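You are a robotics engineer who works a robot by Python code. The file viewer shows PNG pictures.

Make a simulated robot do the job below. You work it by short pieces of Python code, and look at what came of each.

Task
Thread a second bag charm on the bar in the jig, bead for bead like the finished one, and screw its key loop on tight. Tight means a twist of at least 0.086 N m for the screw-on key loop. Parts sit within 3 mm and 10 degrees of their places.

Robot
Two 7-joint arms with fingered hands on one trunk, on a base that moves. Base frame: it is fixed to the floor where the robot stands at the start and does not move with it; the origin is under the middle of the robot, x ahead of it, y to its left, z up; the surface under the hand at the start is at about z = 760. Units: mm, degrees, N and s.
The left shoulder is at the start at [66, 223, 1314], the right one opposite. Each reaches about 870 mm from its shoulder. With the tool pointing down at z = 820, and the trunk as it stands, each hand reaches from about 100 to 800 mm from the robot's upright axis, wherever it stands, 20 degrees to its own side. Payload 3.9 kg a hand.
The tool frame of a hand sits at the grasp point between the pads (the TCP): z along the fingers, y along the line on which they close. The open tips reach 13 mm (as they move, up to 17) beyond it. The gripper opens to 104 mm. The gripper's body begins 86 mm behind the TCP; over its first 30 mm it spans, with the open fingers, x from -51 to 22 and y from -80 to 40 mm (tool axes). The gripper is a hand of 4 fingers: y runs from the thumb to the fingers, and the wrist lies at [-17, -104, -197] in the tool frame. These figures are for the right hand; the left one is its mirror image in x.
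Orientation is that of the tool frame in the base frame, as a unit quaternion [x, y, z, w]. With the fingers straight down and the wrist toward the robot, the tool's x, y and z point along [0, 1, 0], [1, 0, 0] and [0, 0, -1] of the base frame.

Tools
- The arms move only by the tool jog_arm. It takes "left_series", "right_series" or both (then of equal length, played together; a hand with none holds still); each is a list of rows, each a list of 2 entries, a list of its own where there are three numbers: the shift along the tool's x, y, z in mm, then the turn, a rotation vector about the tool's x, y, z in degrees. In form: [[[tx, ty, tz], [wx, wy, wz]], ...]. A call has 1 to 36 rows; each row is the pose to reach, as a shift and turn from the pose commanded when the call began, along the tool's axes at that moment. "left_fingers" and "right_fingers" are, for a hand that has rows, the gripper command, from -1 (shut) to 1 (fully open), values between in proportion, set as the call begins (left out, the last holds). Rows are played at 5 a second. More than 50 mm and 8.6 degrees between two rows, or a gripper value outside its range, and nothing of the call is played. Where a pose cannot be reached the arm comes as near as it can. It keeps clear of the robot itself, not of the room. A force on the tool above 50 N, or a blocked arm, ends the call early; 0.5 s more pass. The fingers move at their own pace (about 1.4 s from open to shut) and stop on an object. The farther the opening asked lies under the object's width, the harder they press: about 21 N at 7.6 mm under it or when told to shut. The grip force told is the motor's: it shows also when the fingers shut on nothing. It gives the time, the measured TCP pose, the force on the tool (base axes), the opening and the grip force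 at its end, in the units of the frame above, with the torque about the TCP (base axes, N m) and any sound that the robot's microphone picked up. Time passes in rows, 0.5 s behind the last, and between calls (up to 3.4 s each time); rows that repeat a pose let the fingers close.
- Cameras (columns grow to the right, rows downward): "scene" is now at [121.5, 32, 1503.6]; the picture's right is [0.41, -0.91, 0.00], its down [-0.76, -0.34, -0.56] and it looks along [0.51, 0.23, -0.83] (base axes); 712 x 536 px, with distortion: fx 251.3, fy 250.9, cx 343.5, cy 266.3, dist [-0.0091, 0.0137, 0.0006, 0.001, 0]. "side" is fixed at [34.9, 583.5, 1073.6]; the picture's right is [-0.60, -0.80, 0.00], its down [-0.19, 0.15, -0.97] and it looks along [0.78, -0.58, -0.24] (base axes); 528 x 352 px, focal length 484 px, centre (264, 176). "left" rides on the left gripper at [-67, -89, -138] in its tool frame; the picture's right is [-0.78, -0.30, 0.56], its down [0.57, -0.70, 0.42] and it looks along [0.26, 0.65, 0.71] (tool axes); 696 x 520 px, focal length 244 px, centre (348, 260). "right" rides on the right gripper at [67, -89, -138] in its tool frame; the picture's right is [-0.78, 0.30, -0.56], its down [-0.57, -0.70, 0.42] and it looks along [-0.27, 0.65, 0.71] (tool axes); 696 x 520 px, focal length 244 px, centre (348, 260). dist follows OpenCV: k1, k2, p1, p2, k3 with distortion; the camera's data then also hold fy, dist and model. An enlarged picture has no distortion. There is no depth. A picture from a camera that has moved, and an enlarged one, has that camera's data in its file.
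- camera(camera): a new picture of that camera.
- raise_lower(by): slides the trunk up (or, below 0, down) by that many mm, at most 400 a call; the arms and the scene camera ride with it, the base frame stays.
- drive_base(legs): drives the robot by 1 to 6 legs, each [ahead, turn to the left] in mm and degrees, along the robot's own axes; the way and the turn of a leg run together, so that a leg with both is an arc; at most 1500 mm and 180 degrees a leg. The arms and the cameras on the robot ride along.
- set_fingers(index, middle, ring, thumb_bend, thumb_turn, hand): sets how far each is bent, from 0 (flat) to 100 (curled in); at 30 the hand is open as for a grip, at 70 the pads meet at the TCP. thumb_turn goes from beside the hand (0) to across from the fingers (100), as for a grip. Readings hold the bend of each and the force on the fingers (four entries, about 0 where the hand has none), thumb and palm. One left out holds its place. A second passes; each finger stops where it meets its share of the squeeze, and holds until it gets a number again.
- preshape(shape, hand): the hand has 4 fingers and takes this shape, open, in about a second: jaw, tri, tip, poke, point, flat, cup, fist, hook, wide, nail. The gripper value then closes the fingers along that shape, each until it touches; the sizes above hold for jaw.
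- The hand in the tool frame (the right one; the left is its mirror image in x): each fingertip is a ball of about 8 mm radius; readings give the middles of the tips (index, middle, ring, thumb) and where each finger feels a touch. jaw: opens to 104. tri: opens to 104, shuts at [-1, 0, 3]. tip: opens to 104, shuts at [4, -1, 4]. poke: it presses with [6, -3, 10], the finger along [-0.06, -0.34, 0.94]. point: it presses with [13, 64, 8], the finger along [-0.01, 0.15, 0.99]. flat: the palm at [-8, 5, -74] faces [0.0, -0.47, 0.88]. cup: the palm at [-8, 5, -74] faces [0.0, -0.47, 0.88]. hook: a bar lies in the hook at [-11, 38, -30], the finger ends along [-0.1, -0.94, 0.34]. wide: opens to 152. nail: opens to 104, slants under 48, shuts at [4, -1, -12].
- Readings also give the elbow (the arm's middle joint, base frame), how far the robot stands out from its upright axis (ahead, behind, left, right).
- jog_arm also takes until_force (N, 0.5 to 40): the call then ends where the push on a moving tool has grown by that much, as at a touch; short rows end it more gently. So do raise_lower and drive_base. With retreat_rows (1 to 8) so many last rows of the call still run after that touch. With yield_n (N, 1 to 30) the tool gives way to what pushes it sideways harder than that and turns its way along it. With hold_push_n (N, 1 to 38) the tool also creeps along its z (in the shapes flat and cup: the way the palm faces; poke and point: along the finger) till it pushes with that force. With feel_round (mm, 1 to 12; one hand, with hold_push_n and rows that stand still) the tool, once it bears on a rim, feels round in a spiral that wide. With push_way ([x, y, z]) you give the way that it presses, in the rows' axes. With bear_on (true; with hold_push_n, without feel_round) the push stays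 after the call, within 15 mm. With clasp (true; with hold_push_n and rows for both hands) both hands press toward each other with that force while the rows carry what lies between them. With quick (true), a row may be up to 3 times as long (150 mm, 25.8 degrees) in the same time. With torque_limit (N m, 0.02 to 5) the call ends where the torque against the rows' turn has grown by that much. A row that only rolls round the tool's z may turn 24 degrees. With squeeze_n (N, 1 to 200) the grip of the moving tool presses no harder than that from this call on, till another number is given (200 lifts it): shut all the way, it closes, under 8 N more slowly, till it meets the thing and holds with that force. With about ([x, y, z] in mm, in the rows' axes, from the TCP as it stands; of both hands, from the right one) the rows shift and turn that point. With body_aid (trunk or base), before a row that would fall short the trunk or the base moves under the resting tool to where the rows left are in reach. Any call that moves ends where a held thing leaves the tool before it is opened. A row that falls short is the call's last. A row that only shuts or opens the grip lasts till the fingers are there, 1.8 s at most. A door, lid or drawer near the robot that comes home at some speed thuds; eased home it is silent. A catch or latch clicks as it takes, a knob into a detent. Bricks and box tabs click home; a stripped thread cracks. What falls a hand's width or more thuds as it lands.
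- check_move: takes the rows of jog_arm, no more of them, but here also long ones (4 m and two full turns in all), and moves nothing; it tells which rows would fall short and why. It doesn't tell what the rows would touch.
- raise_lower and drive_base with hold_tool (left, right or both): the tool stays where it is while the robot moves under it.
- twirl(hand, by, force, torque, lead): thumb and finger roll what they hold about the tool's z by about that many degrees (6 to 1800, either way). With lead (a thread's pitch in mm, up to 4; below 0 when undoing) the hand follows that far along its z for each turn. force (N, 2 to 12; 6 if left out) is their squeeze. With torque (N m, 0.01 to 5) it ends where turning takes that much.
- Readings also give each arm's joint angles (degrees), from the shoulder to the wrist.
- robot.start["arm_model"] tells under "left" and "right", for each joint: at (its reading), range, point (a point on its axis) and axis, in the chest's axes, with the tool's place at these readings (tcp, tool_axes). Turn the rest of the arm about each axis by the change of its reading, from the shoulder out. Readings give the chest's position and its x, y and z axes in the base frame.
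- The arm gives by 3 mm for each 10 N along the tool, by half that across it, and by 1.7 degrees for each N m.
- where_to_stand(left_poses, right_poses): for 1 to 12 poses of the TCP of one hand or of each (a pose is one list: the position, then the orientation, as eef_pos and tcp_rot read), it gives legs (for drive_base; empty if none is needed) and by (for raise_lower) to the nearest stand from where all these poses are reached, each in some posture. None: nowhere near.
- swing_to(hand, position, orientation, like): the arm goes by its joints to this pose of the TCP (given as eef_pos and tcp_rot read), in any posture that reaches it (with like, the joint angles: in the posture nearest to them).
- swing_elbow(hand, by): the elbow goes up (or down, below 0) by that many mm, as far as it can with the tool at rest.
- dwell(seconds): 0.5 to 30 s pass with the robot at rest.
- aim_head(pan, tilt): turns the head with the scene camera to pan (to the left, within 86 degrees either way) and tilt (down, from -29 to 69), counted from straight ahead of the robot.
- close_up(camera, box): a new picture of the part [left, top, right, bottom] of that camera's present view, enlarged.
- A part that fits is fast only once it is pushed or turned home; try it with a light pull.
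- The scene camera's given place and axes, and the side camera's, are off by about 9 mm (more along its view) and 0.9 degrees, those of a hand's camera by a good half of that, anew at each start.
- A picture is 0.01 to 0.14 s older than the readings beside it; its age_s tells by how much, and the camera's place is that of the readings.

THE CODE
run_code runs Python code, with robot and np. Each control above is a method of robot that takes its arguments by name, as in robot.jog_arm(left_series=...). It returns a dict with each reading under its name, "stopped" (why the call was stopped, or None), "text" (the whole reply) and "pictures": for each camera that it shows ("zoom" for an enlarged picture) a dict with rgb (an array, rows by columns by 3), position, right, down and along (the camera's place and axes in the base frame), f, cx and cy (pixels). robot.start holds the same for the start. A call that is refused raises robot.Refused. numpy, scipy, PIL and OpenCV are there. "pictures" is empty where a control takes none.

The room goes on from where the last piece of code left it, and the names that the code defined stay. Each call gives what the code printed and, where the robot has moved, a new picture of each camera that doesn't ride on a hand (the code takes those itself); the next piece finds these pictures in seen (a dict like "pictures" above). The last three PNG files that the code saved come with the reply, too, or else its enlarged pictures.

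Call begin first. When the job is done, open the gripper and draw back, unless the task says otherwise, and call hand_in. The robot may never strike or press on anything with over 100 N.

Request:
begin()

```text
The code runs in /workdir/runs/start0.
clock: 0.0
left_eef_pos: [453.4, 402.3, 1018.4]
left_tcp_rot: [0.707, 0.707, 0.001, 0.0]
left_force: [0.1, 0.3, 0.8]
left_wrist_torque: [0.03, -0.05, -0.02]
left_opening: 103.2
left_gripper_force: 0.0
left_shape: jaw
left_bend: [30.0, 30.0, 30.0, 30.0, 98.0]
left_finger forces: [0.0, 0.0, 0.0, 0.0, 0.0, 0.1]
left_fingertips: [[-12.6, 59.0, 2.4], [10.8, 60.2, 3.5], [35.1, 60.0, -0.2], [-0.2, -59.5, 1.3]]
left_joint angles: [-11.6, 28.6, 14.8, 129.3, 32.5, -82.7, 4.6]
left_elbow: [36.3, 368.7, 1064.8]
right_eef_pos: [604.3, -61.1, 1041.8]
right_tcp_rot: [0.707, 0.708, 0.001, -0.001]
right_force: [-0.9, 0.1, 0.3]
right_wrist_torque: [-0.01, 0.0, -0.03]
right_opening: 103.9
right_gripper_force: 0.0
right_shape: jaw
right_bend: [30.0, 30.0, 30.0, 30.0, 98.0]
right_finger forces: [0.1, 0.0, 0.1, 0.0, 0.1, 0.0]
right_fingertips: [[11.8, 59.3, 3.0], [-11.3, 60.3, 3.9], [-34.7, 59.5, 0.6], [-0.6, -60.0, 1.0]]
right_joint angles: [38.8, 29.0, -26.8, 98.0, -157.2, 86.6, -141.7]
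right_elbow: [282.0, -326.7, 1135.1]
trunk travel left (down, up): [-767.0, 173.0]
robot x, y, heading: [0.6, 1.0, -0.1]
stands out: [680.0, 235.0, 455.0, 404.0]
chest position: [0.1, 0.0, 1313.2]
chest axes: [[1.0, 0.0, -0.0002], [0.0, 1.0, -0.0001], [0.0002, 0.0001, 1.0]]
head pan, tilt: [24.1, 56.2]
at 0 s; pictures: scene, side
```

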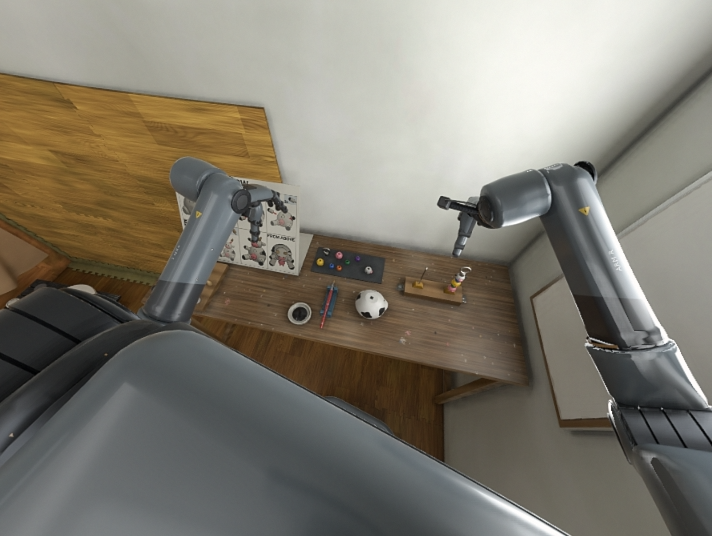

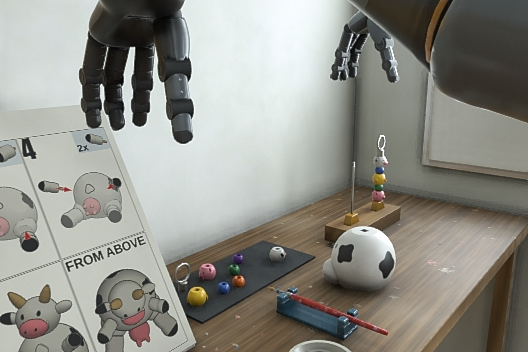

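```python
from PIL import Image
import json
def save(p,name,scale=1):
    im=Image.fromarray(np.asarray(p['rgb']).astype(np.uint8))
    if scale!=1: im=im.resize((int(im.width*scale),int(im.height*scale)),Image.LANCZOS)
    im.save(name)
def cam(p): return {k:v for k,v in p.items() if k!='rgb'}
a=robot.close_up(camera='side',box=[310,125,420,250]); pa=a['pictures']['zoom']; print(cam(pa),pa['rgb'].shape); save(pa,'a.png')
b=robot.close_up(camera='side',box=[165,225,325,330]); pb=b['pictures']['zoom']; print(cam(pb)); save(pb,'b.png')
c=robot.close_up(camera='scene',box=[300,230,490,330]); pc=c['pictures']['zoom']; print(cam(pc)); save(pc,'c.png')
print(robot.start.keys()); print(robot.start['arm_model'])
```

```text
{'position': array([  34.9,  583.5, 1073.6]), 'right': array([-0.5989, -0.8008,  0.    ]), 'down': array([-0.1943,  0.1453, -0.9701]), 'along': array([ 0.7769, -0.5811, -0.2426]), 'f': 1361.7, 'cx': -20.4, 'cy': 143.6, 'age_s': 0.049} (352, 528, 3)
{'position': array([  34.9,  583.5, 1073.6]), 'right': array([-0.5989, -0.8008,  0.    ]), 'down': array([-0.1943,  0.1453, -0.9701]), 'along': array([ 0.7769, -0.5811, -0.2426]), 'f': 1595.7, 'cx': 326.7, 'cy': -158.9, 'age_s': 0.049}
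{'position': array([ 121.5,   32. , 1503.6]), 'right': array([ 0.4081, -0.9129,  0.    ]), 'down': array([-0.7584, -0.339 , -0.5567]), 'along': array([ 0.5083,  0.2272, -0.8307]), 'f': 941.7, 'cx': 163.0, 'cy': 218.0, 'age_s': 0.037}
dict_keys(['stopped', 'text', 'clock', 'left_eef_pos', 'left_tcp_rot', 'left_force', 'left_wrist_torque', 'left_opening', 'left_gripper_force', 'left_shape', 'left_bend', 'left_finger forces', 'left_fingertips', 'left_joint angles', 'left_elbow', 'right_eef_pos', 'right_tcp_rot', 'right_force', 'right_wrist_torque', 'right_opening', 'right_gripper_force', 'right_shape', 'right_bend', 'right_finger forces', 'right_fingertips', 'right_joint angles', 'right_elbow', 'trunk travel left (down, up)', 'robot x, y, heading', 'stands out', 'chest position', 'chest axes', 'head pan, tilt', 'pictures', 'arm_model'])
{'left': {'at': [-11.61, 28.55, 14.81, 129.26, 32.5, -82.71, 4.63], 'range': [[-66.0, 170.0], [-23.0, 147.0], [-147.0, 147.0], [2.0, 144.0], [-164.0, 164.0], [-115.0, 115.0], [-172.0, 172.0]], 'point': [[69.8, 153.4, 0.1], [65.7, 222.8, 0.5], [48.6, 263.8, -74.0], [37.2, 367.7, -249.9], [145.1, 375.2, -217.1], [349.8, 418.0, -99.6], [382.9, 418.0, -143.5]], 'axis': [[0.0, -0.9553, -0.2956], [0.9796, 0.0595, -0.1921], [0.1971, -0.4721, 0.8592], [0.2121, -0.8351, -0.5075], [-0.8659, 0.0801, -0.4938], [-0.0645, -0.9967, -0.0487], [-0.602, -0.0001, 0.7985]], 'slides': [False, False, False, False, False, False, False], 'tcp': [454.2, 401.2, -296.2], 'tool_axes': [[0.0, 1.0, 0.0001], [1.0, 0.0, 0.0002], [0.0002, 0.0001, -1.0]]}, 'right': {'at': [38.75, 28.99, -26.82, 98.0, -157.17, 86.62, -141.7], 'range': [[-66.0, 170.0], [-23.0, 147.0], [-147.0, 147.0], [2.0, 144.0], [-164.0, 164.0], [-115.0, 115.0], [-172.0, 172.0]], 'point': [[69.8, -153.6, 0.1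], [82.7, -221.8, 4.4], [135.8, -258.3, -53.6], [282.3, -326.7, -179.0], [375.6, -269.3, -151.1], [498.4, -77.6, -75.7], [531.5, -77.6, -119.6]], 'axis': [[0.0, -0.9554, 0.2954], [-0.7797, -0.1849, -0.5982], [0.6129, -0.421, -0.6687], [0.2374, -0.7091, 0.6639], [0.6611, 0.6187, 0.4245], [-0.495, 0.7847, -0.3731], [0.6019, 0.0, -0.7985]], 'slides': [False, False, False, False, False, False, False], 'tcp': [602.8, -60.8, -272.2], 'tool_axes': [[-0.0001, 1.0, -0.0001], [1.0, 0.0001, 0.0002], [0.0002, 0.0, -1.0]]}}
at 0 s; pictures: a.png, b.png, c.png
```

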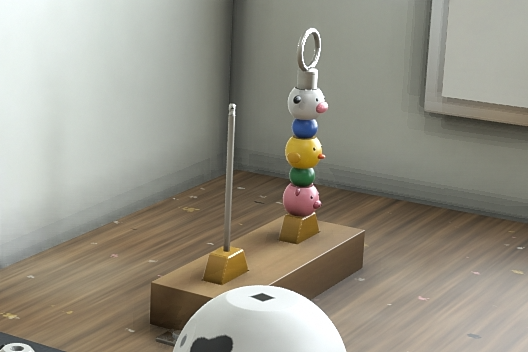

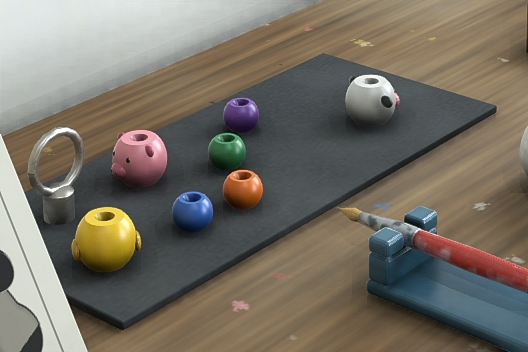

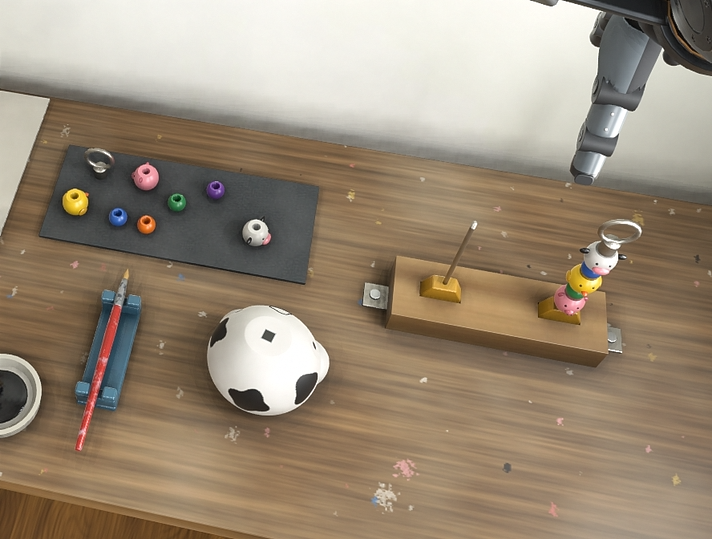

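```python
def zoom(camera,box,name=None,scale=1):
    p=robot.close_up(camera=camera,box=box)['pictures']['zoom']
    if name: save(p,name,scale)
    return p
z1=zoom('side',[340,130,420,215],'a.png',2)
z2=zoom('scene',[400,255,480,315],'b.png',1.5)
z3=zoom('scene',[308,235,392,295],'c.png',1.5)
for z in (z1,z2,z3): print(cam(z))
```

```text
{'position': array([  34.9,  583.5, 1073.6]), 'right': array([-0.5989, -0.8008,  0.    ]), 'down': array([-0.1943,  0.1453, -0.9701]), 'along': array([ 0.7769, -0.5811, -0.2426]), 'f': 2002.5, 'cx': -216.4, 'cy': 190.5, 'age_s': 0.049}
{'position': array([ 121.5,   32. , 1503.6]), 'right': array([ 0.4081, -0.9129,  0.    ]), 'down': array([-0.7584, -0.339 , -0.5567]), 'along': array([ 0.5083,  0.2272, -0.8307]), 'f': 2237.1, 'cx': -502.7, 'cy': 103.1, 'age_s': 0.037}
{'position': array([ 121.5,   32. , 1503.6]), 'right': array([ 0.4081, -0.9129,  0.    ]), 'down': array([-0.7584, -0.339 , -0.5567]), 'along': array([ 0.5083,  0.2272, -0.8307]), 'f': 2130.1, 'cx': 300.7, 'cy': 280.5, 'age_s': 0.037}
at 0 s; pictures: a.png, b.png, c.png
```

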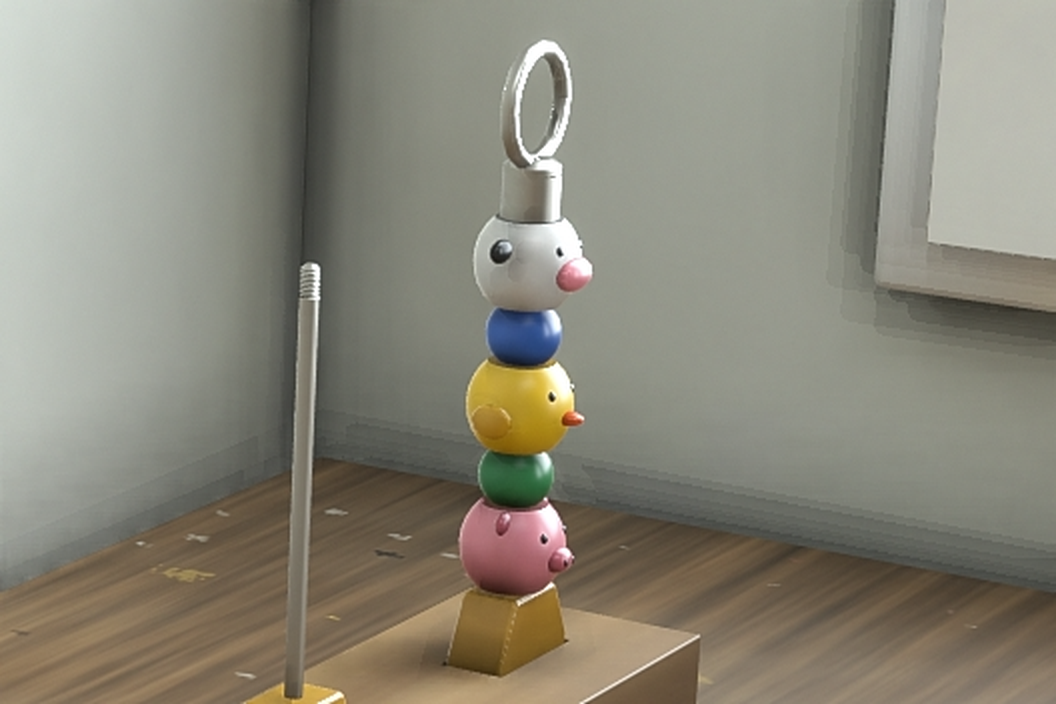

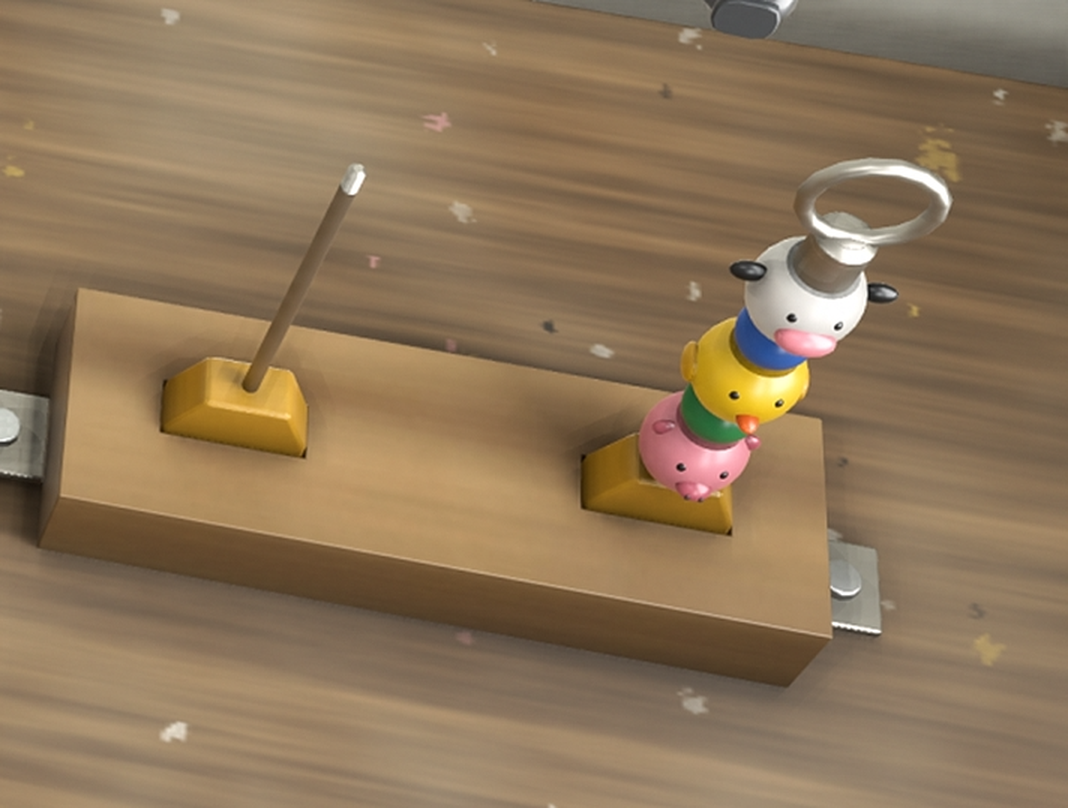

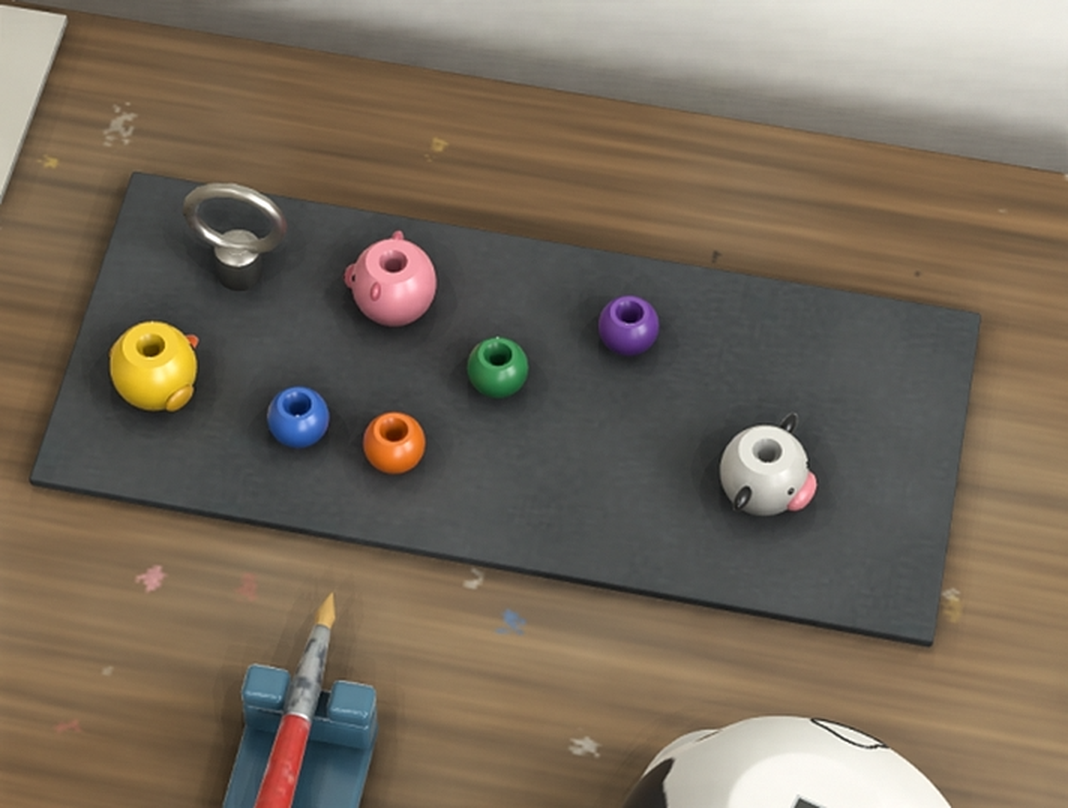

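```python
from scipy.spatial.transform import Rotation as R
np.set_printoptions(precision=2,suppress=True,linewidth=160)
def ray(p,u,v,s=1):
    u=(u+0.5)/s-0.5; v=(v+0.5)/s-0.5
    d=np.array(p['along'])+np.array(p['right'])*(u-p['cx'])/p['f']+np.array(p['down'])*(v-p['cy'])/p['f']
    return np.array(p['position'],float),d/np.linalg.norm(d)
def tri(rays):
    A=np.zeros((3,3));b=np.zeros(3)
    for o,d in rays:
        M=np.eye(3)-np.outer(d,d);A+=M;b+=M@o
    x=np.linalg.solve(A,b)
    return x,[round(float(np.linalg.norm(np.cross(x-o,d))),2) for o,d in rays]
def onz(r,z):
    o,d=r; return o+d*(z-o[2])/d[2]
def proj(p,X,s=1):
    v=np.array(X,float)-np.array(p['position']); z=v@np.array(p['along'])
    return np.array([p['cx']+p['f']*(v@np.array(p['right']))/z,p['cy']+p['f']*(v@np.array(p['down']))/z])*s
P={}
for n,(s1,s2) in dict(pig=((139,158),(394,282)),chick=((106,239),(153,367)),blue=((193,212),(297,417)),orange=((243,189),(394,443)),green=((227,151),(498,367)),purple=((241,115),(628,326)),cow=((370,100),(764,470)),loopbase=((59,205),(238,265)),looptop=((58,128),(232,189))).items():
    P[n],e=tri([ray(pb,*s1),ray(z3,*s2,1.5)]); print(n,P[n],e)
for n,(s1,s2) in dict(tip=((310,264),(356,169)),barbot=((294,696),(250,387)),fcow=((528,263),(805,292)),fchick=((521,407),(749,371)),fpig=((511,548),(692,442)),floop=((545,42),(878,163))).items():
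    P[n],e=tri([ray(z1,*s1,2),ray(z2,*s2,1.5)]); print(n,P[n],e)
for uv in [(78,290),(822,420),(831,637),(61,497)]: print(onz(ray(z2,*uv,1.5),785))
for uv in [(134,172),(980,315),(932,643),(32,482)]: print(onz(ray(z3,*uv,1.5),763))
for uv in [(50,99),(711,203),(0,490),(260,536),(268,360)]: print(onz(ray(pc,*uv),760))
```

```text
pig [603.51 264.39 770.6 ] [3.32, 3.32]
chick [548.18 312.54 771.11] [4.27, 4.27]
blue [551.37 269.96 768.18] [3.98, 3.98]
orange [554.89 242.24 768.47] [3.37, 3.37]
green [590.5  226.62 768.03] [3.05, 3.05]
purple [619.29 199.26 767.59] [2.46, 2.46]
cow [587.32 146.55 772.18] [1.82, 1.82]
loopbase [593.73 309.04 765.77] [3.58, 3.58]
looptop [593.56 308.43 800.82] [4.08, 4.08]
tip [589.1  -23.12 896.27] [0.87, 0.87]
barbot [588.39 -23.53 802.72] [0.84, 0.84]
fcow [ 611.95 -121.44  878.95] [2.12, 2.12]
fchick [ 611.71 -121.76  845.34] [2.16, 2.16]
fpig [ 611.37 -120.82  812.09] [2.17, 2.17]
floop [ 608.43 -117.33  930.62] [1.32, 1.32]
[609.15  21.27 785.  ]
[ 647.32 -155.54  785.  ]
[ 588.7  -167.36  785.  ]
[550.72   8.5  785.  ]
[617.11 355.85 763.  ]
[669.49 111.68 763.  ]
[561.92  88.48 763.  ]
[509.06 331.76 763.  ]
[664.44 403.22 760.  ]
[ 807.22 -238.21  760.  ]
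[285.45 247.47 760.  ]
[336.28  45.64 760.  ]
[478.76  92.4  760.  ]
at 0 s; pictures: none, as the robot has not moved
```

```python
S=dict(robot.start)
def upd(r):
    global S
    for k,v in r.items():
        if k not in('pictures',): S[k]=v
    return r
def show(h='left'):
    print(h,'pos',S[h+'_eef_pos'],'q',S[h+'_tcp_rot'],'F',S[h+'_force'],'T',S[h+'_wrist_torque'],'open',S[h+'_opening'],'gf',S[h+'_gripper_force'],'stopped',S['stopped'])
def showf(h='left'):
    print(h,S[h+'_shape'],'open',S[h+'_opening'],'bend',S[h+'_bend'],'tips',S[h+'_fingertips'],'ff',S[h+'_finger forces'])
Z=[[0,0,0],[0,0,0]]
r=upd(robot.preshape(shape='tip',hand='left')); print(r['text']); 
for g in (0,-0.4,-0.6,-0.75,-1):
    r=upd(robot.jog_arm(left_series=[Z]*3,left_fingers=g)); print(g); showf()
    if g==-0.6:
        zoom('side',[40,0,260,170],'a.png',1.5); save(robot.camera(camera='left')['pictures']['left'],'b.png',1.5)
print(r['text'], r['pictures'].keys())
r=upd(robot.preshape(shape='nail',hand='left')); showf()
for g in (0,-0.4,-0.6,-0.75,-1):
    r=upd(robot.jog_arm(left_series=[Z]*3,left_fingers=g)); print(g); showf()
    if g==-0.6:
        zoom('side',[40,0,260,170],'c.png',1.5)
```

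```text
clock: 0.9
left_eef_pos: [453.3, 402.3, 1018.5]
left_tcp_rot: [0.707, 0.707, 0.001, 0.0]
left_force: [0.6, 0.7, -1.0]
left_wrist_torque: [-0.01, 0.02, 0.0]
left_opening: 97.9
left_gripper_force: 0.2
left_shape: tip
left_bend: [32.0, 90.0, 92.0, 30.0, 98.0]
left_finger forces: [0.0, 0.0, 0.0, 0.1, 0.0, 0.0]
left_fingertips: [[-12.6, 57.6, 2.9], [11.3, -3.1, -41.1], [29.7, -8.7, -48.7], [-0.2, -59.5, 1.3]]
left_joint angles: [-11.6, 28.5, 14.8, 129.3, 32.5, -82.7, 4.6]
left_elbow: [36.3, 368.7, 1064.8]
right_eef_pos: [604.2, -61.2, 1041.8]
right_tcp_rot: [0.707, 0.708, 0.001, -0.001]
right_force: [-0.7, 0.5, -0.3]
right_wrist_torque: [0.01, 0.0, -0.01]
right_opening: 103.9
right_gripper_force: 0.0
right_shape: jaw
right_bend: [30.0, 30.0, 30.0, 30.0, 98.0]
right_finger forces: [0.1, 0.0, 0.1, 0.0, 0.1, 0.0]
right_fingertips: [[11.8, 59.3, 3.0], [-11.3, 60.3, 3.9], [-34.7, 59.5, 0.6], [-0.6, -60.0, 1.0]]
right_joint angles: [38.8, 29.0, -26.8, 98.0, -157.2, 86.6, -141.7]
right_elbow: [280.8, -329.7, 1135.8]
trunk travel left (down, up): [-767.0, 173.0]
robot x, y, heading: [0.6, 1.0, -0.1]
stands out: [680.0, 235.0, 455.0, 404.0]
chest position: [0.0, 0.0, 1313.2]
chest axes: [[1.0, 0.0, -0.0001], [0.0, 1.0, -0.0001], [0.0001, 0.0001, 1.0]]
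head pan, tilt: [24.1, 56.2]
0
left tip open 50.8 bend [52.0, 93.0, 95.0, 51.0, 100.0] tips [[-10.1, 31.1, 4.1], [11.2, -3.1, -45.8], [29.7, -6.5, -53.8], [0.2, -35.3, 2.4]] ff [0.0, 0.1, 0.0, 0.1, 0.0, 0.1]
-0.4
left tip open 29.7 bend [59.0, 93.0, 95.0, 59.0, 100.0] tips [[-8.4, 22.0, 3.7], [11.2, -3.1, -45.8], [29.7, -6.5, -53.8], [0.2, -24.2, 2.7]] ff [0.0, 0.1, 0.0, 0.0, 0.0, 0.0]
-0.6
left tip open 22.8 bend [63.0, 93.0, 95.0, 61.0, 100.0] tips [[-8.3, 17.1, 4.8], [11.6, -4.5, -46.9], [29.7, -6.5, -53.8], [0.4, -18.9, 1.5]] ff [0.1, 0.1, 0.1, 0.0, 0.1, 0.0]
-0.75
left tip open 13.1 bend [65.0, 93.0, 95.0, 65.0, 100.0] tips [[-8.6, 14.5, 4.4], [11.6, -4.5, -46.9], [29.7, -6.5, -53.8], [0.0, -15.2, 3.2]] ff [0.0, 0.0, 0.0, 0.0, 0.1, 0.0]
-1
left tip open 0.0 bend [71.0, 97.0, 98.0, 70.0, 100.0] tips [[-7.3, 1.2, 4.7], [10.8, -3.3, -51.1], [29.8, -7.1, -58.1], [4.1, -3.0, 2.0]] ff [0.1, 0.0, 0.1, 0.1, 0.0, 0.1]
clock: 8.2
left_eef_pos: [453.3, 402.3, 1018.4]
left_tcp_rot: [0.707, 0.707, 0.001, 0.0]
left_force: [-0.4, 0.8, -0.2]
left_mean force: [0.02, -0.17, -0.16]
left_wrist_torque: [-0.03, -0.02, 0.04]
left_opening: 0.0
left_gripper_force: 21.0
left_shape: tip
left_bend: [71.0, 97.0, 98.0, 70.0, 100.0]
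left_finger forces: [0.1, 0.0, 0.1, 0.1, 0.0, 0.1]
left_fingertips: [[-7.3, 1.2, 4.7], [10.8, -3.3, -51.1], [29.8, -7.1, -58.1], [4.1, -3.0, 2.0]]
left_joint angles: [-11.6, 28.6, 14.8, 129.3, 32.5, -82.7, 4.6]
left_elbow: [36.3, 368.7, 1064.8]
right_eef_pos: [604.2, -61.1, 1041.8]
right_tcp_rot: [0.707, 0.708, 0.001, -0.001]
right_force: [0.8, -0.1, 0.1]
right_mean force: [-0.18, 0.02, 0.08]
right_wrist_torque: [-0.02, 0.01, -0.02]
right_opening: 103.9
right_gripper_force: 0.2
right_shape: jaw
right_bend: [30.0, 30.0, 30.0, 30.0, 98.0]
right_finger forces: [0.0, 0.0, 0.0, 0.0, 0.1, 0.0]
right_fingertips: [[11.8, 59.3, 3.0], [-11.3, 60.3, 3.9], [-34.7, 59.5, 0.6], [-0.6, -60.0, 1.0]]
right_joint angles: [38.8, 29.0, -26.8, 98.0, -157.2, 86.6, -141.7]
right_elbow: [283.0, -324.7, 1135.5]
left joints allow a turn about the tool's z of: [210.0, -120.0]
trunk travel left (down, up): [-767.0, 173.0]
robot x, y, heading: [0.6, 1.0, -0.1]
stands out: [680.0, 235.0, 455.0, 404.0]
chest position: [0.1, 0.0, 1313.2]
chest axes: [[1.0, 0.0, -0.0001], [0.0, 1.0, -0.0001], [0.0001, 0.0001, 1.0]]
head pan, tilt: [24.1, 56.2] dict_keys([])
left nail open 94.7 bend [34.0, 93.0, 95.0, 33.0, 98.0] tips [[-12.2, 53.6, 3.6], [11.1, -2.5, -46.1], [29.5, -6.8, -53.6], [-0.4, -54.2, 2.8]] ff [0.0, 0.0, 0.0, 0.0, 0.0, 0.0]
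0
left nail open 52.6 bend [58.0, 93.0, 95.0, 40.0, 100.0] tips [[-10.0, 32.4, -9.0], [10.7, -3.9, -46.0], [29.5, -6.8, -53.6], [-0.4, -32.4, -9.8]] ff [0.0, 0.0, 0.0, 0.0, 0.0, 0.1]
-0.4
left nail open 31.7 bend [71.0, 93.0, 95.0, 50.0, 100.0] tips [[-9.4, 21.9, -11.5], [10.7, -3.9, -46.0], [29.5, -6.8, -53.6], [0.0, -25.1, -12.6]] ff [0.0, 0.1, 0.0, 0.0, 0.1, 0.0]
-0.6
left nail open 20.1 bend [72.0, 93.0, 95.0, 50.0, 100.0] tips [[-9.1, 16.5, -12.1], [10.7, -3.9, -46.0], [29.5, -6.8, -53.6], [-0.3, -18.8, -12.9]] ff [0.0, 0.0, 0.1, 0.0, 0.0, 0.1]
-0.75
left nail open 13.1 bend [73.0, 93.0, 95.0, 50.0, 100.0] tips [[-8.4, 13.1, -12.7], [11.4, -2.6, -45.7], [29.5, -6.8, -53.6], [-0.6, -14.9, -13.2]] ff [0.0, 0.0, 0.0, 0.0, 0.0, 0.0]
-1
left nail open 0.0 bend [77.0, 96.0, 98.0, 57.0, 100.0] tips [[-7.2, 1.2, -13.5], [11.0, -2.5, -50.7], [30.2, -7.0, -58.3], [2.3, -5.1, -15.2]] ff [0.0, 0.0, 0.0, 0.1, 0.0, 0.0]
at 17 s; pictures: scene, side, a.png, b.png, c.png
```

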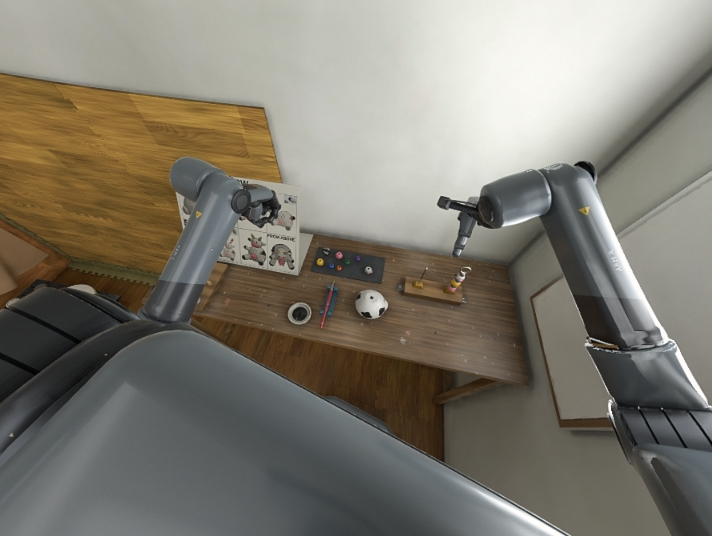

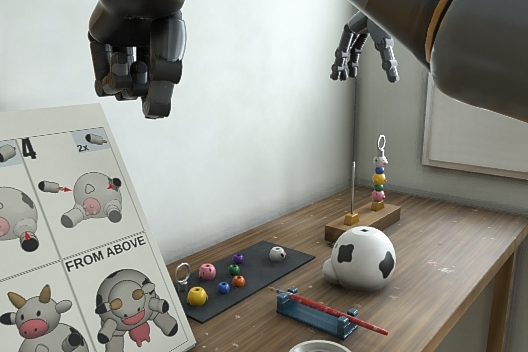

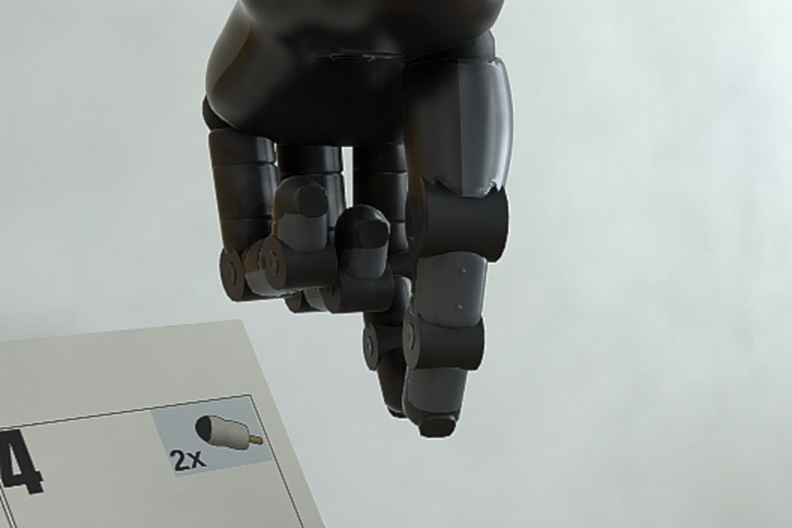

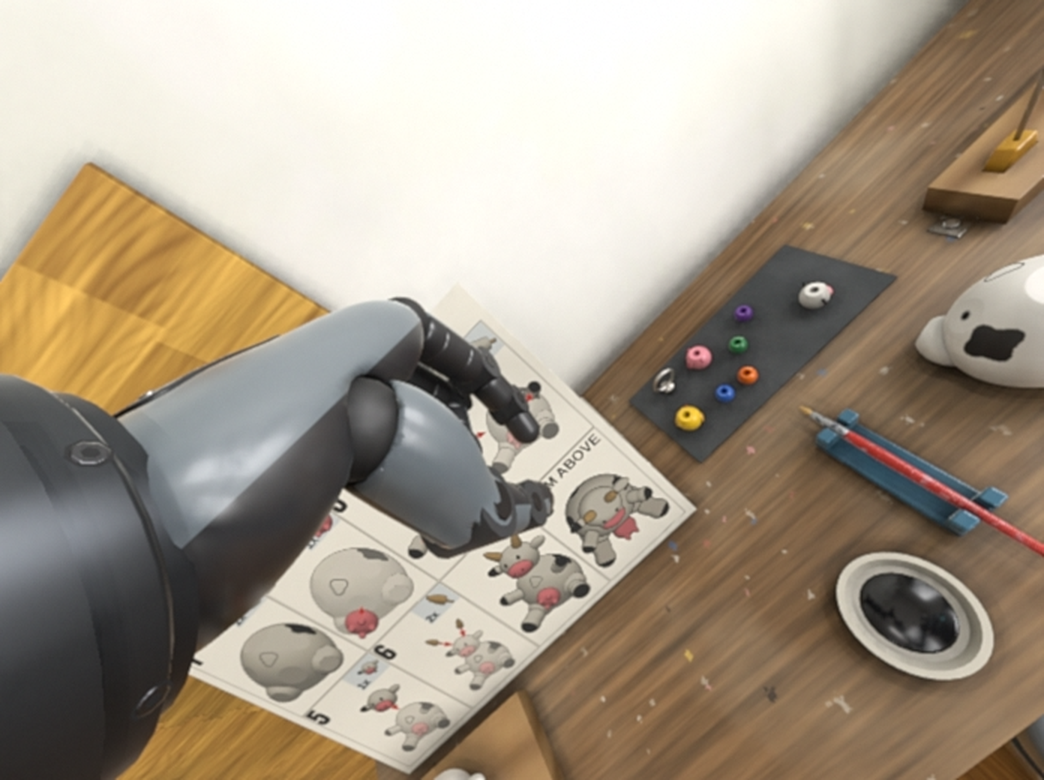

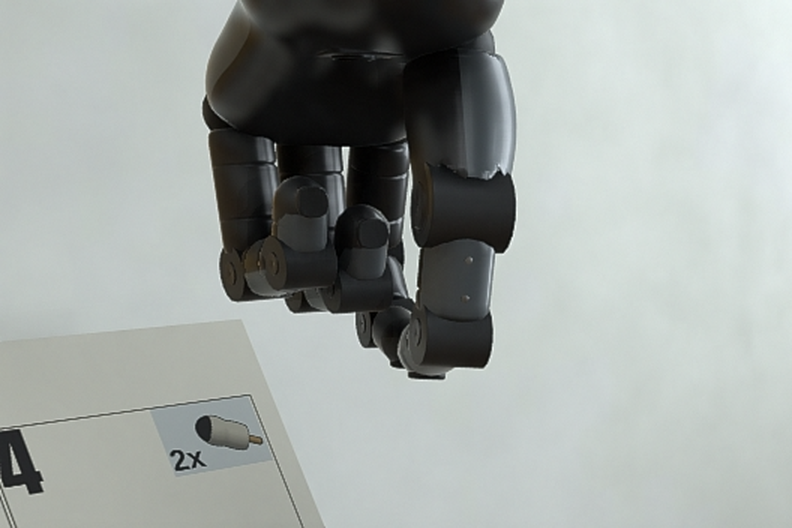

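```python
zs=zoom('scene',[170,165,400,335],'a.png',1.5)
zd=zoom('side',[0,0,528,352],'b.png',2)
print(cam(zs),cam(zd))
```

```text
{'position': array([ 121.4,   32. , 1503.6]), 'right': array([ 0.41, -0.91,  0.  ]), 'down': array([-0.76, -0.34, -0.56]), 'along': array([ 0.51,  0.23, -0.83]), 'f': 775.8, 'cx': 537.3, 'cy': 320.1, 'age_s': 0.029} {'position': array([  34.9,  583.5, 1073.6]), 'right': array([-0.6, -0.8,  0. ]), 'down': array([-0.19,  0.15, -0.97]), 'along': array([ 0.78, -0.58, -0.24]), 'f': 483.6, 'cx': 264.0, 'cy': 176.0, 'age_s': 0.038}
at 20 s; pictures: a.png, b.png
```

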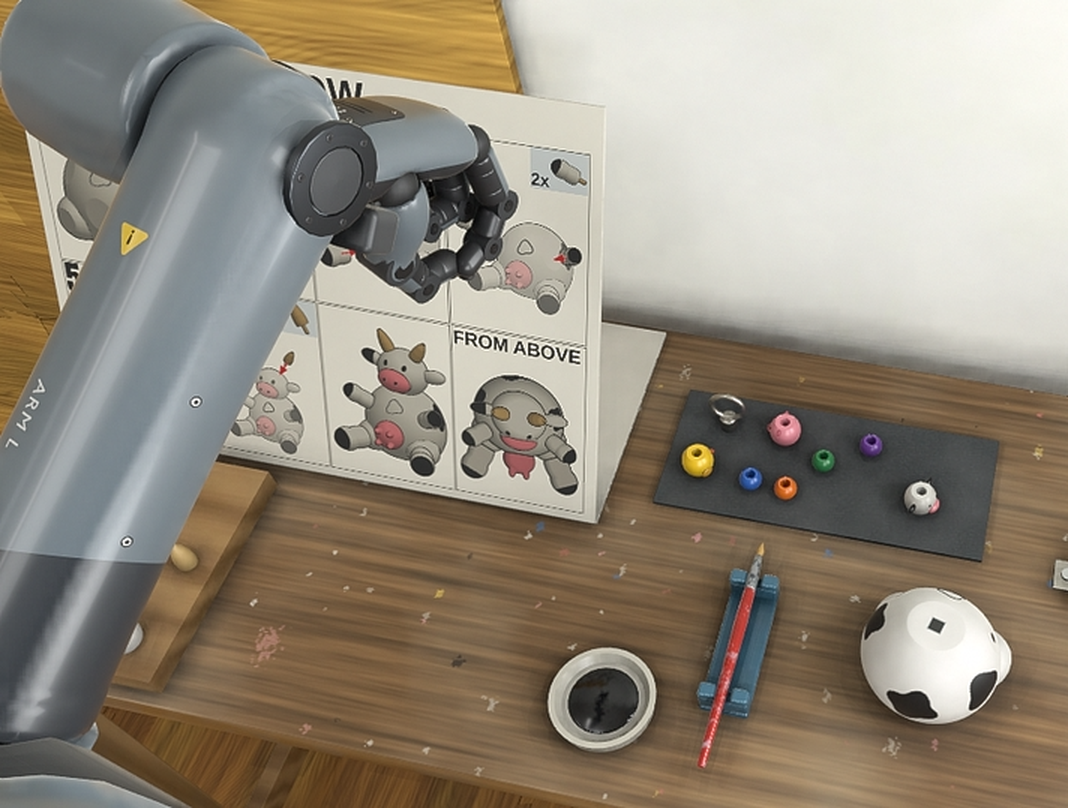

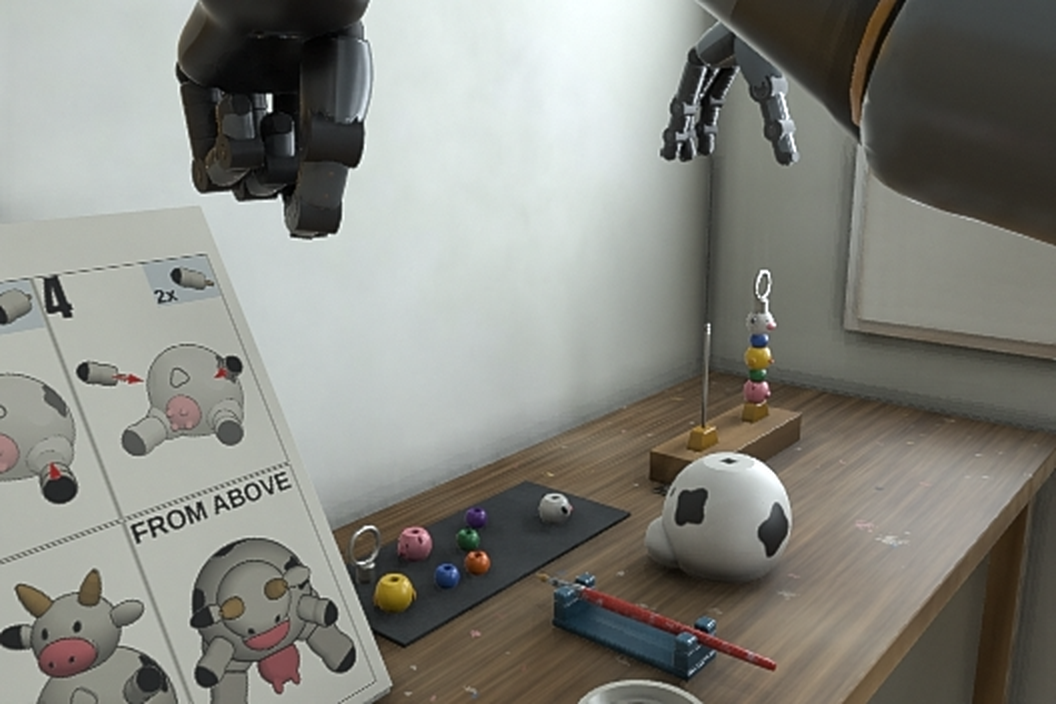

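```python
print('poster top',tri([ray(zs,604,106,1.5),ray(zd,200,206,2)]))
print('poster bot',tri([ray(zs,599,521,1.5),ray(zd,391,692,2)]))
print('ball top',tri([ray(zs,935,625,1.5),ray(zd,731,460,2)]))
print('brush tip',tri([ray(zs,762,543,1.5),ray(zd,537,575,2)]))
def pose(h):
    return np.array(S[h+'_eef_pos'],float),R.from_quat(S[h+'_tcp_rot'])
R0=R.from_matrix(np.array([[0,1,0],[1,0,0],[0,0,-1.]]).T)
def ori(yaw=0,tx=0,ty=0):
    # yaw about base z, then tilts about tool x, y
    return R.from_euler('z',yaw,degrees=True)*R0*R.from_rotvec(np.radians([tx,ty,0]))
CMD={h:pose(h) for h in('left','right')}
CMD['left']=(CMD['left'][0],R0); CMD['right']=(CMD['right'][0],R0)
def rows_to(h,p,Rt,step=25,astep=6,hold=0,start=None):
    p0,r0=start or CMD[h]
    d=r0.inv().apply(np.array(p,float)-p0); w=(r0.inv()*Rt).as_rotvec(degrees=True)
    n=max(1,int(np.ceil(max(np.linalg.norm(d)/step,np.linalg.norm(w)/astep))))
    rows=[[(d*(i+1)/n).tolist(),(w*(i+1)/n).tolist()] for i in range(n)]
    return rows+[rows[-1]]*hold
def chk(h,p,Rt):
    r=robot.check_move(**{h+'_series':rows_to(h,p,Rt,60,15)}); print(r['text'][:700])
for p,yaw in (([560,230,900],0),([589,-23,930],0),([589,-23,930],-45),([589,-23,930],-90),([600,260,800],-90),([600,260,800],45)):
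    print(p,yaw); chk('left',p,ori(yaw))
```

```text
poster top (array([ 621.82,  393.81, 1021.07]), [3.98, 3.98])
poster bot (array([474.35, 358.7 , 757.61]), [6.57, 6.57])
ball top (array([458.58,  93.14, 839.44]), [1.77, 1.77])
brush tip (array([497.48, 234.29, 780.73]), [3.66, 3.66])
[560, 230, 900] 0
every row is in reach
left fingertips at the last pose, as now bent (base frame): [[563.0, 222.0, 912.0], [558.0, 240.0, 954.0], [556.0, 259.0, 961.0], [556.0, 230.0, 913.0]]
[589, -23, 930] 0
every row is in reach
left fingertips at the last pose, as now bent (base frame): [[592.0, -31.0, 942.0], [587.0, -13.0, 984.0], [585.0, 6.0, 991.0], [585.0, -23.0, 943.0]]
[589, -23, 930] -45
every row is in reach
left fingertips at the last pose, as now bent (base frame): [[587.0, -30.0, 942.0], [596.0, -14.0, 984.0], [608.0, 1.0, 991.0], [587.0, -20.0, 943.0]]
[589, -23, 930] -90
every row is in reach
left fingertips at the last pose, as now bent (base frame): [[583.0, -26.0, 942.0], [601.0, -21.0, 984.0], [620.0, -19.0, 991.0], [591.0, -19.0, 943.0]]
[600, 260, 800] -90
every row is in reach
left fingertips at the last pose, as now bent (base frame): [[594.0, 257.0, 812.0], [612.0, 262.0, 854.0], [631.0, 264.0, 861.0], [602.0, 264.0, 813.0]]
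[600, 260, 800] 45
every row is in reach
left fingertips at the last pose, as now bent (base frame): [[607.0, 255.0, 812.0], [591.0, 265.0, 854.0], [576.0, 277.0, 861.0], [597.0, 256.0, 813.0]]
at 23 s; pictures: scene, side
```

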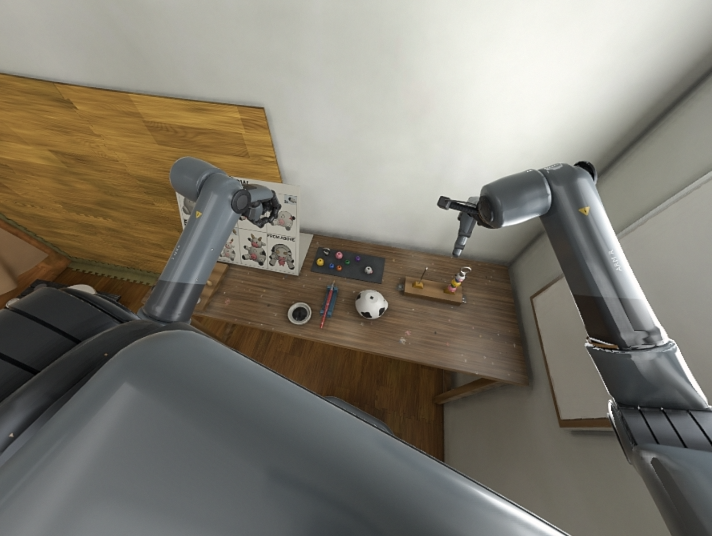

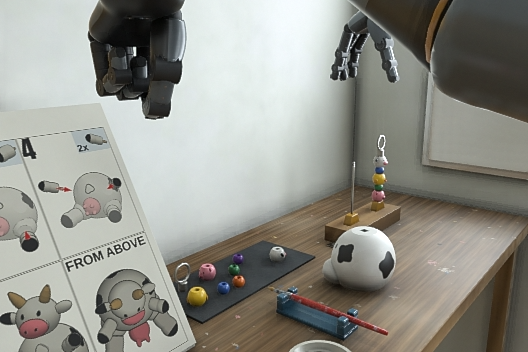

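```python
def go(h,p,Rt=None,step=25,astep=6,hold=2,fingers=None,**kw):
    Rt=CMD[h][1] if Rt is None else Rt
    rows=rows_to(h,p,Rt,step,astep,hold)
    assert len(rows)<=36,len(rows)
    a={h+'_series':rows}; a.update(kw)
    if fingers is not None: a[h+'_fingers']=fingers
    r=upd(robot.jog_arm(**a))
    pm,rm=pose(h)
    if r['stopped'] is None and np.linalg.norm(pm-np.array(p))<6: CMD[h]=(np.array(p,float),Rt)
    else:
        CMD[h]=(pm,rm); print('!! stopped/short:',r['stopped'],pm,p)
    return r
def err(h):
    pm,rm=pose(h); return pm-CMD[h][0],(rm*CMD[h][1].inv()).as_rotvec(degrees=True)
upd(robot.preshape(shape='tip',hand='left'))
go('left',[453,230,1018],fingers=-0.2); show(); print(err('left'))
r=go('left',[540,240,880]); show(); print(err('left'))
p=robot.camera(camera='left')['pictures']['left']; save(p,'a.png',1.5); print(cam(p)); print(r['text'])
```

```text
left pos [453.4, 231.0, 1014.8] q [0.707, 0.707, 0.001, 0.0] F [0.0, 1.1, 1.1] T [0.0, 0.01, 0.05] open 41.2 gf 0.1 stopped None
(array([ 0.4,  1. , -3.2]), array([ 0.08, -0.08,  0.  ]))
left pos [541.2, 240.2, 878.2] q [0.707, 0.707, 0.001, 0.0] F [0.5, -0.2, 0.5] T [0.02, 0.0, 0.0] open 41.1 gf 0.0 stopped None
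(array([ 1.2,  0.2, -1.8]), array([ 0.08, -0.08,  0.  ]))
{'position': array([ 452.4,  174. , 1016.7]), 'right': array([-0.3 , -0.78, -0.56]), 'down': array([-0.7 ,  0.57, -0.42]), 'along': array([ 0.65,  0.27, -0.71]), 'f': 244.1, 'cx': 348.0, 'cy': 260.0, 'age_s': 0.019}
clock: 29.7
left_eef_pos: [541.2, 240.2, 878.2]
left_tcp_rot: [0.707, 0.707, 0.001, 0.0]
left_force: [0.5, -0.2, 0.5]
left_mean force: [0.48, -0.05, -0.13]
left_wrist_torque: [0.02, 0.0, 0.0]
left_opening: 41.1
left_gripper_force: 0.0
left_shape: tip
left_bend: [54.0, 93.0, 95.0, 54.0, 100.0]
left_finger forces: [0.0, 0.0, 0.1, 0.1, 0.0, 0.0]
left_fingertips: [[-9.1, 27.9, 4.7], [10.5, -3.0, -45.0], [30.2, -6.8, -53.9], [0.7, -29.9, 2.8]]
left_joint angles: [-0.5, 19.6, -16.9, 105.3, 5.1, -63.9, 22.9]
left_elbow: [96.7, 310.2, 1034.6]
right_eef_pos: [604.1, -61.2, 1041.8]
right_tcp_rot: [0.707, 0.708, 0.001, -0.001]
right_force: [-0.1, 0.2, 0.0]
right_mean force: [-0.24, 0.05, -0.14]
right_wrist_torque: [-0.01, -0.02, -0.01]
right_opening: 103.9
right_gripper_force: 0.0
right_shape: jaw
right_bend: [30.0, 30.0, 30.0, 30.0, 98.0]
right_finger forces: [0.0, 0.1, 0.0, 0.0, 0.0, 0.1]
right_fingertips: [[11.8, 59.3, 3.0], [-11.3, 60.3, 3.9], [-34.7, 59.5, 0.6], [-0.6, -60.0, 1.0]]
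right_joint angles: [38.8, 29.0, -26.8, 97.9, -157.2, 86.6, -141.7]
right_elbow: [281.7, -326.7, 1137.5]
left joints allow a turn about the tool's z of: [220.0, -80.0]
trunk travel left (down, up): [-767.0, 173.0]
robot x, y, heading: [0.6, 1.0, -0.1]
stands out: [680.0, 235.0, 381.0, 404.0]
chest position: [-0.4, -0.1, 1313.2]
chest axes: [[1.0, 0.0, 0.0002], [0.0, 1.0, 0.0], [-0.0002, 0.0, 1.0]]
head pan, tilt: [24.1, 56.2]
at 30 s; pictures: scene, side, a.png
```

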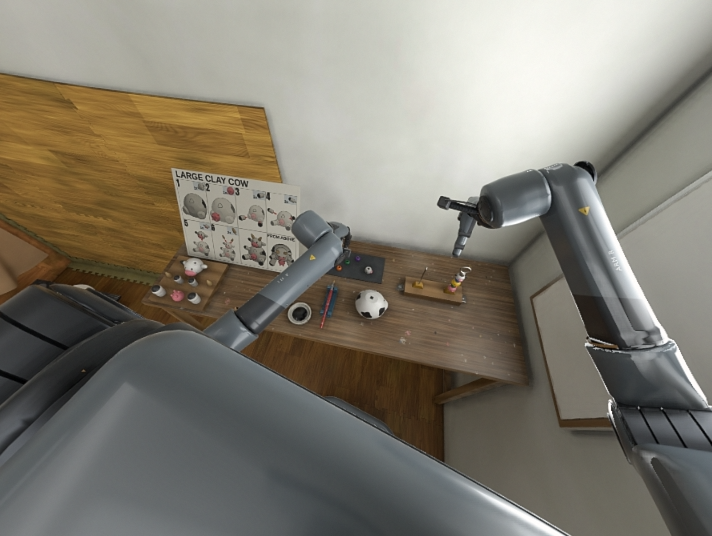

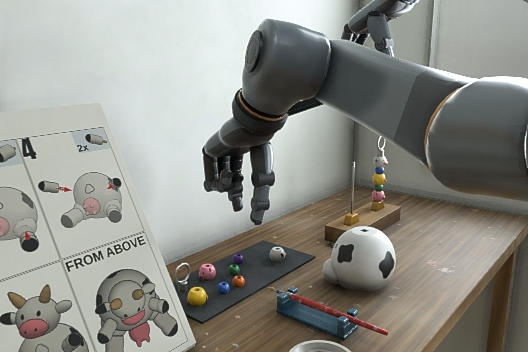

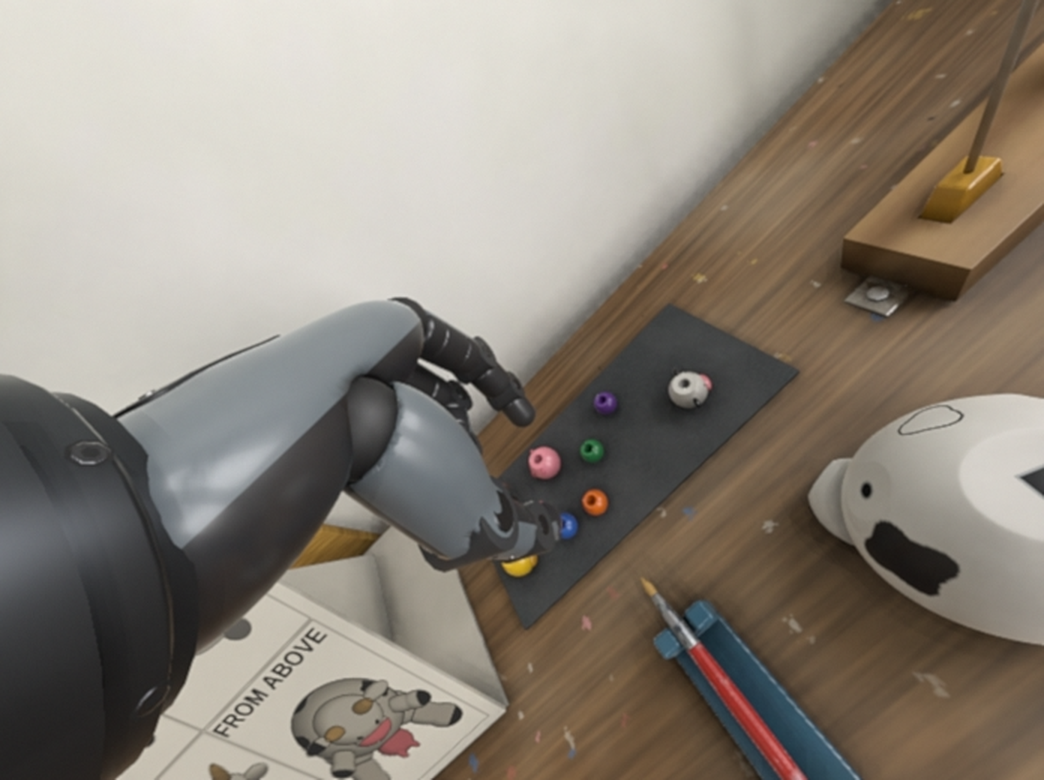

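```python
import cv2
from scipy.optimize import least_squares
FULL={'left':(696,520),'right':(696,520),'side':(528,352),'scene':(712,536)}
def snap(camera):
    p=robot.camera(camera=camera); upd({k:v for k,v in p.items() if k not in('stopped','text')}); return p['pictures'][camera]
def look(camera,X,w=116,full=None):
    full=full or snap(camera)
    u,v=proj(full,X); W,H=FULL[camera]; h=w*H/W
    l=min(max(u-w/2,0),W-w); t=min(max(v-h/2,0),H-h)
    p=zoom(camera,[int(round(l)),int(round(t)),int(round(l+w)),int(round(t+h))])
    p['cam']=camera
    if camera in('left','right'): p['hand']=pose(camera)
    return p
V=[]
def view():
    f=snap('left'); 
    V.append([look('left',(P['pig']+P['orange']+P['purple'])/3,140,f),look('left',P['cow'],116,f),look('left',(P['chick']+P['loopbase'])/2,116,f)])
view()
for p,Rt in (([520,275,850],ori(0)),([560,280,850],ori(45)),([590,270,860],ori(20,-20,0)),([560,220,850],ori(-10,15,10)),([580,215,850],ori(-50))):
    go('left',p,Rt); print(err('left')); view()
def sheet(ps,name,cols=3,scale=0.75):
    ims=[Image.fromarray(np.asarray(p['rgb'] if isinstance(p,dict) else p).astype(np.uint8)) for p in ps]
    w=int(max(i.width for i in ims)*scale);h=int(max(i.height for i in ims)*scale)
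    rows=(len(ims)+cols-1)//cols; o=Image.new('RGB',(w*cols,h*rows))
    for k,i in enumerate(ims): o.paste(i.resize((int(i.width*scale),int(i.height*scale)),Image.LANCZOS),((k%cols)*w,(k//cols)*h))
    o.save(name)
sheet([v[0] for v in V],'a.png'); sheet([v[1] for v in V],'b.png'); sheet([v[2] for v in V],'c.png')
```

```text
(array([ 1.6,  0.4, -0.3]), array([ 0.08, -0.08,  0.  ]))
(array([ 0.9, -0.7,  0.1]), array([-0.21,  0.09, -0.03]))
(array([ 0.8, -1.2, -2.3]), array([0.01, 0.08, 0.01]))
(array([ 0.4, -1.7, -0.4]), array([ 0.24, -0.07, -0.31]))
(array([ 2.5,  1.2, -0.5]), array([ 0.23, -0.28,  0.24]))
at 39 s; pictures: scene, side, a.png, b.png, c.png
```

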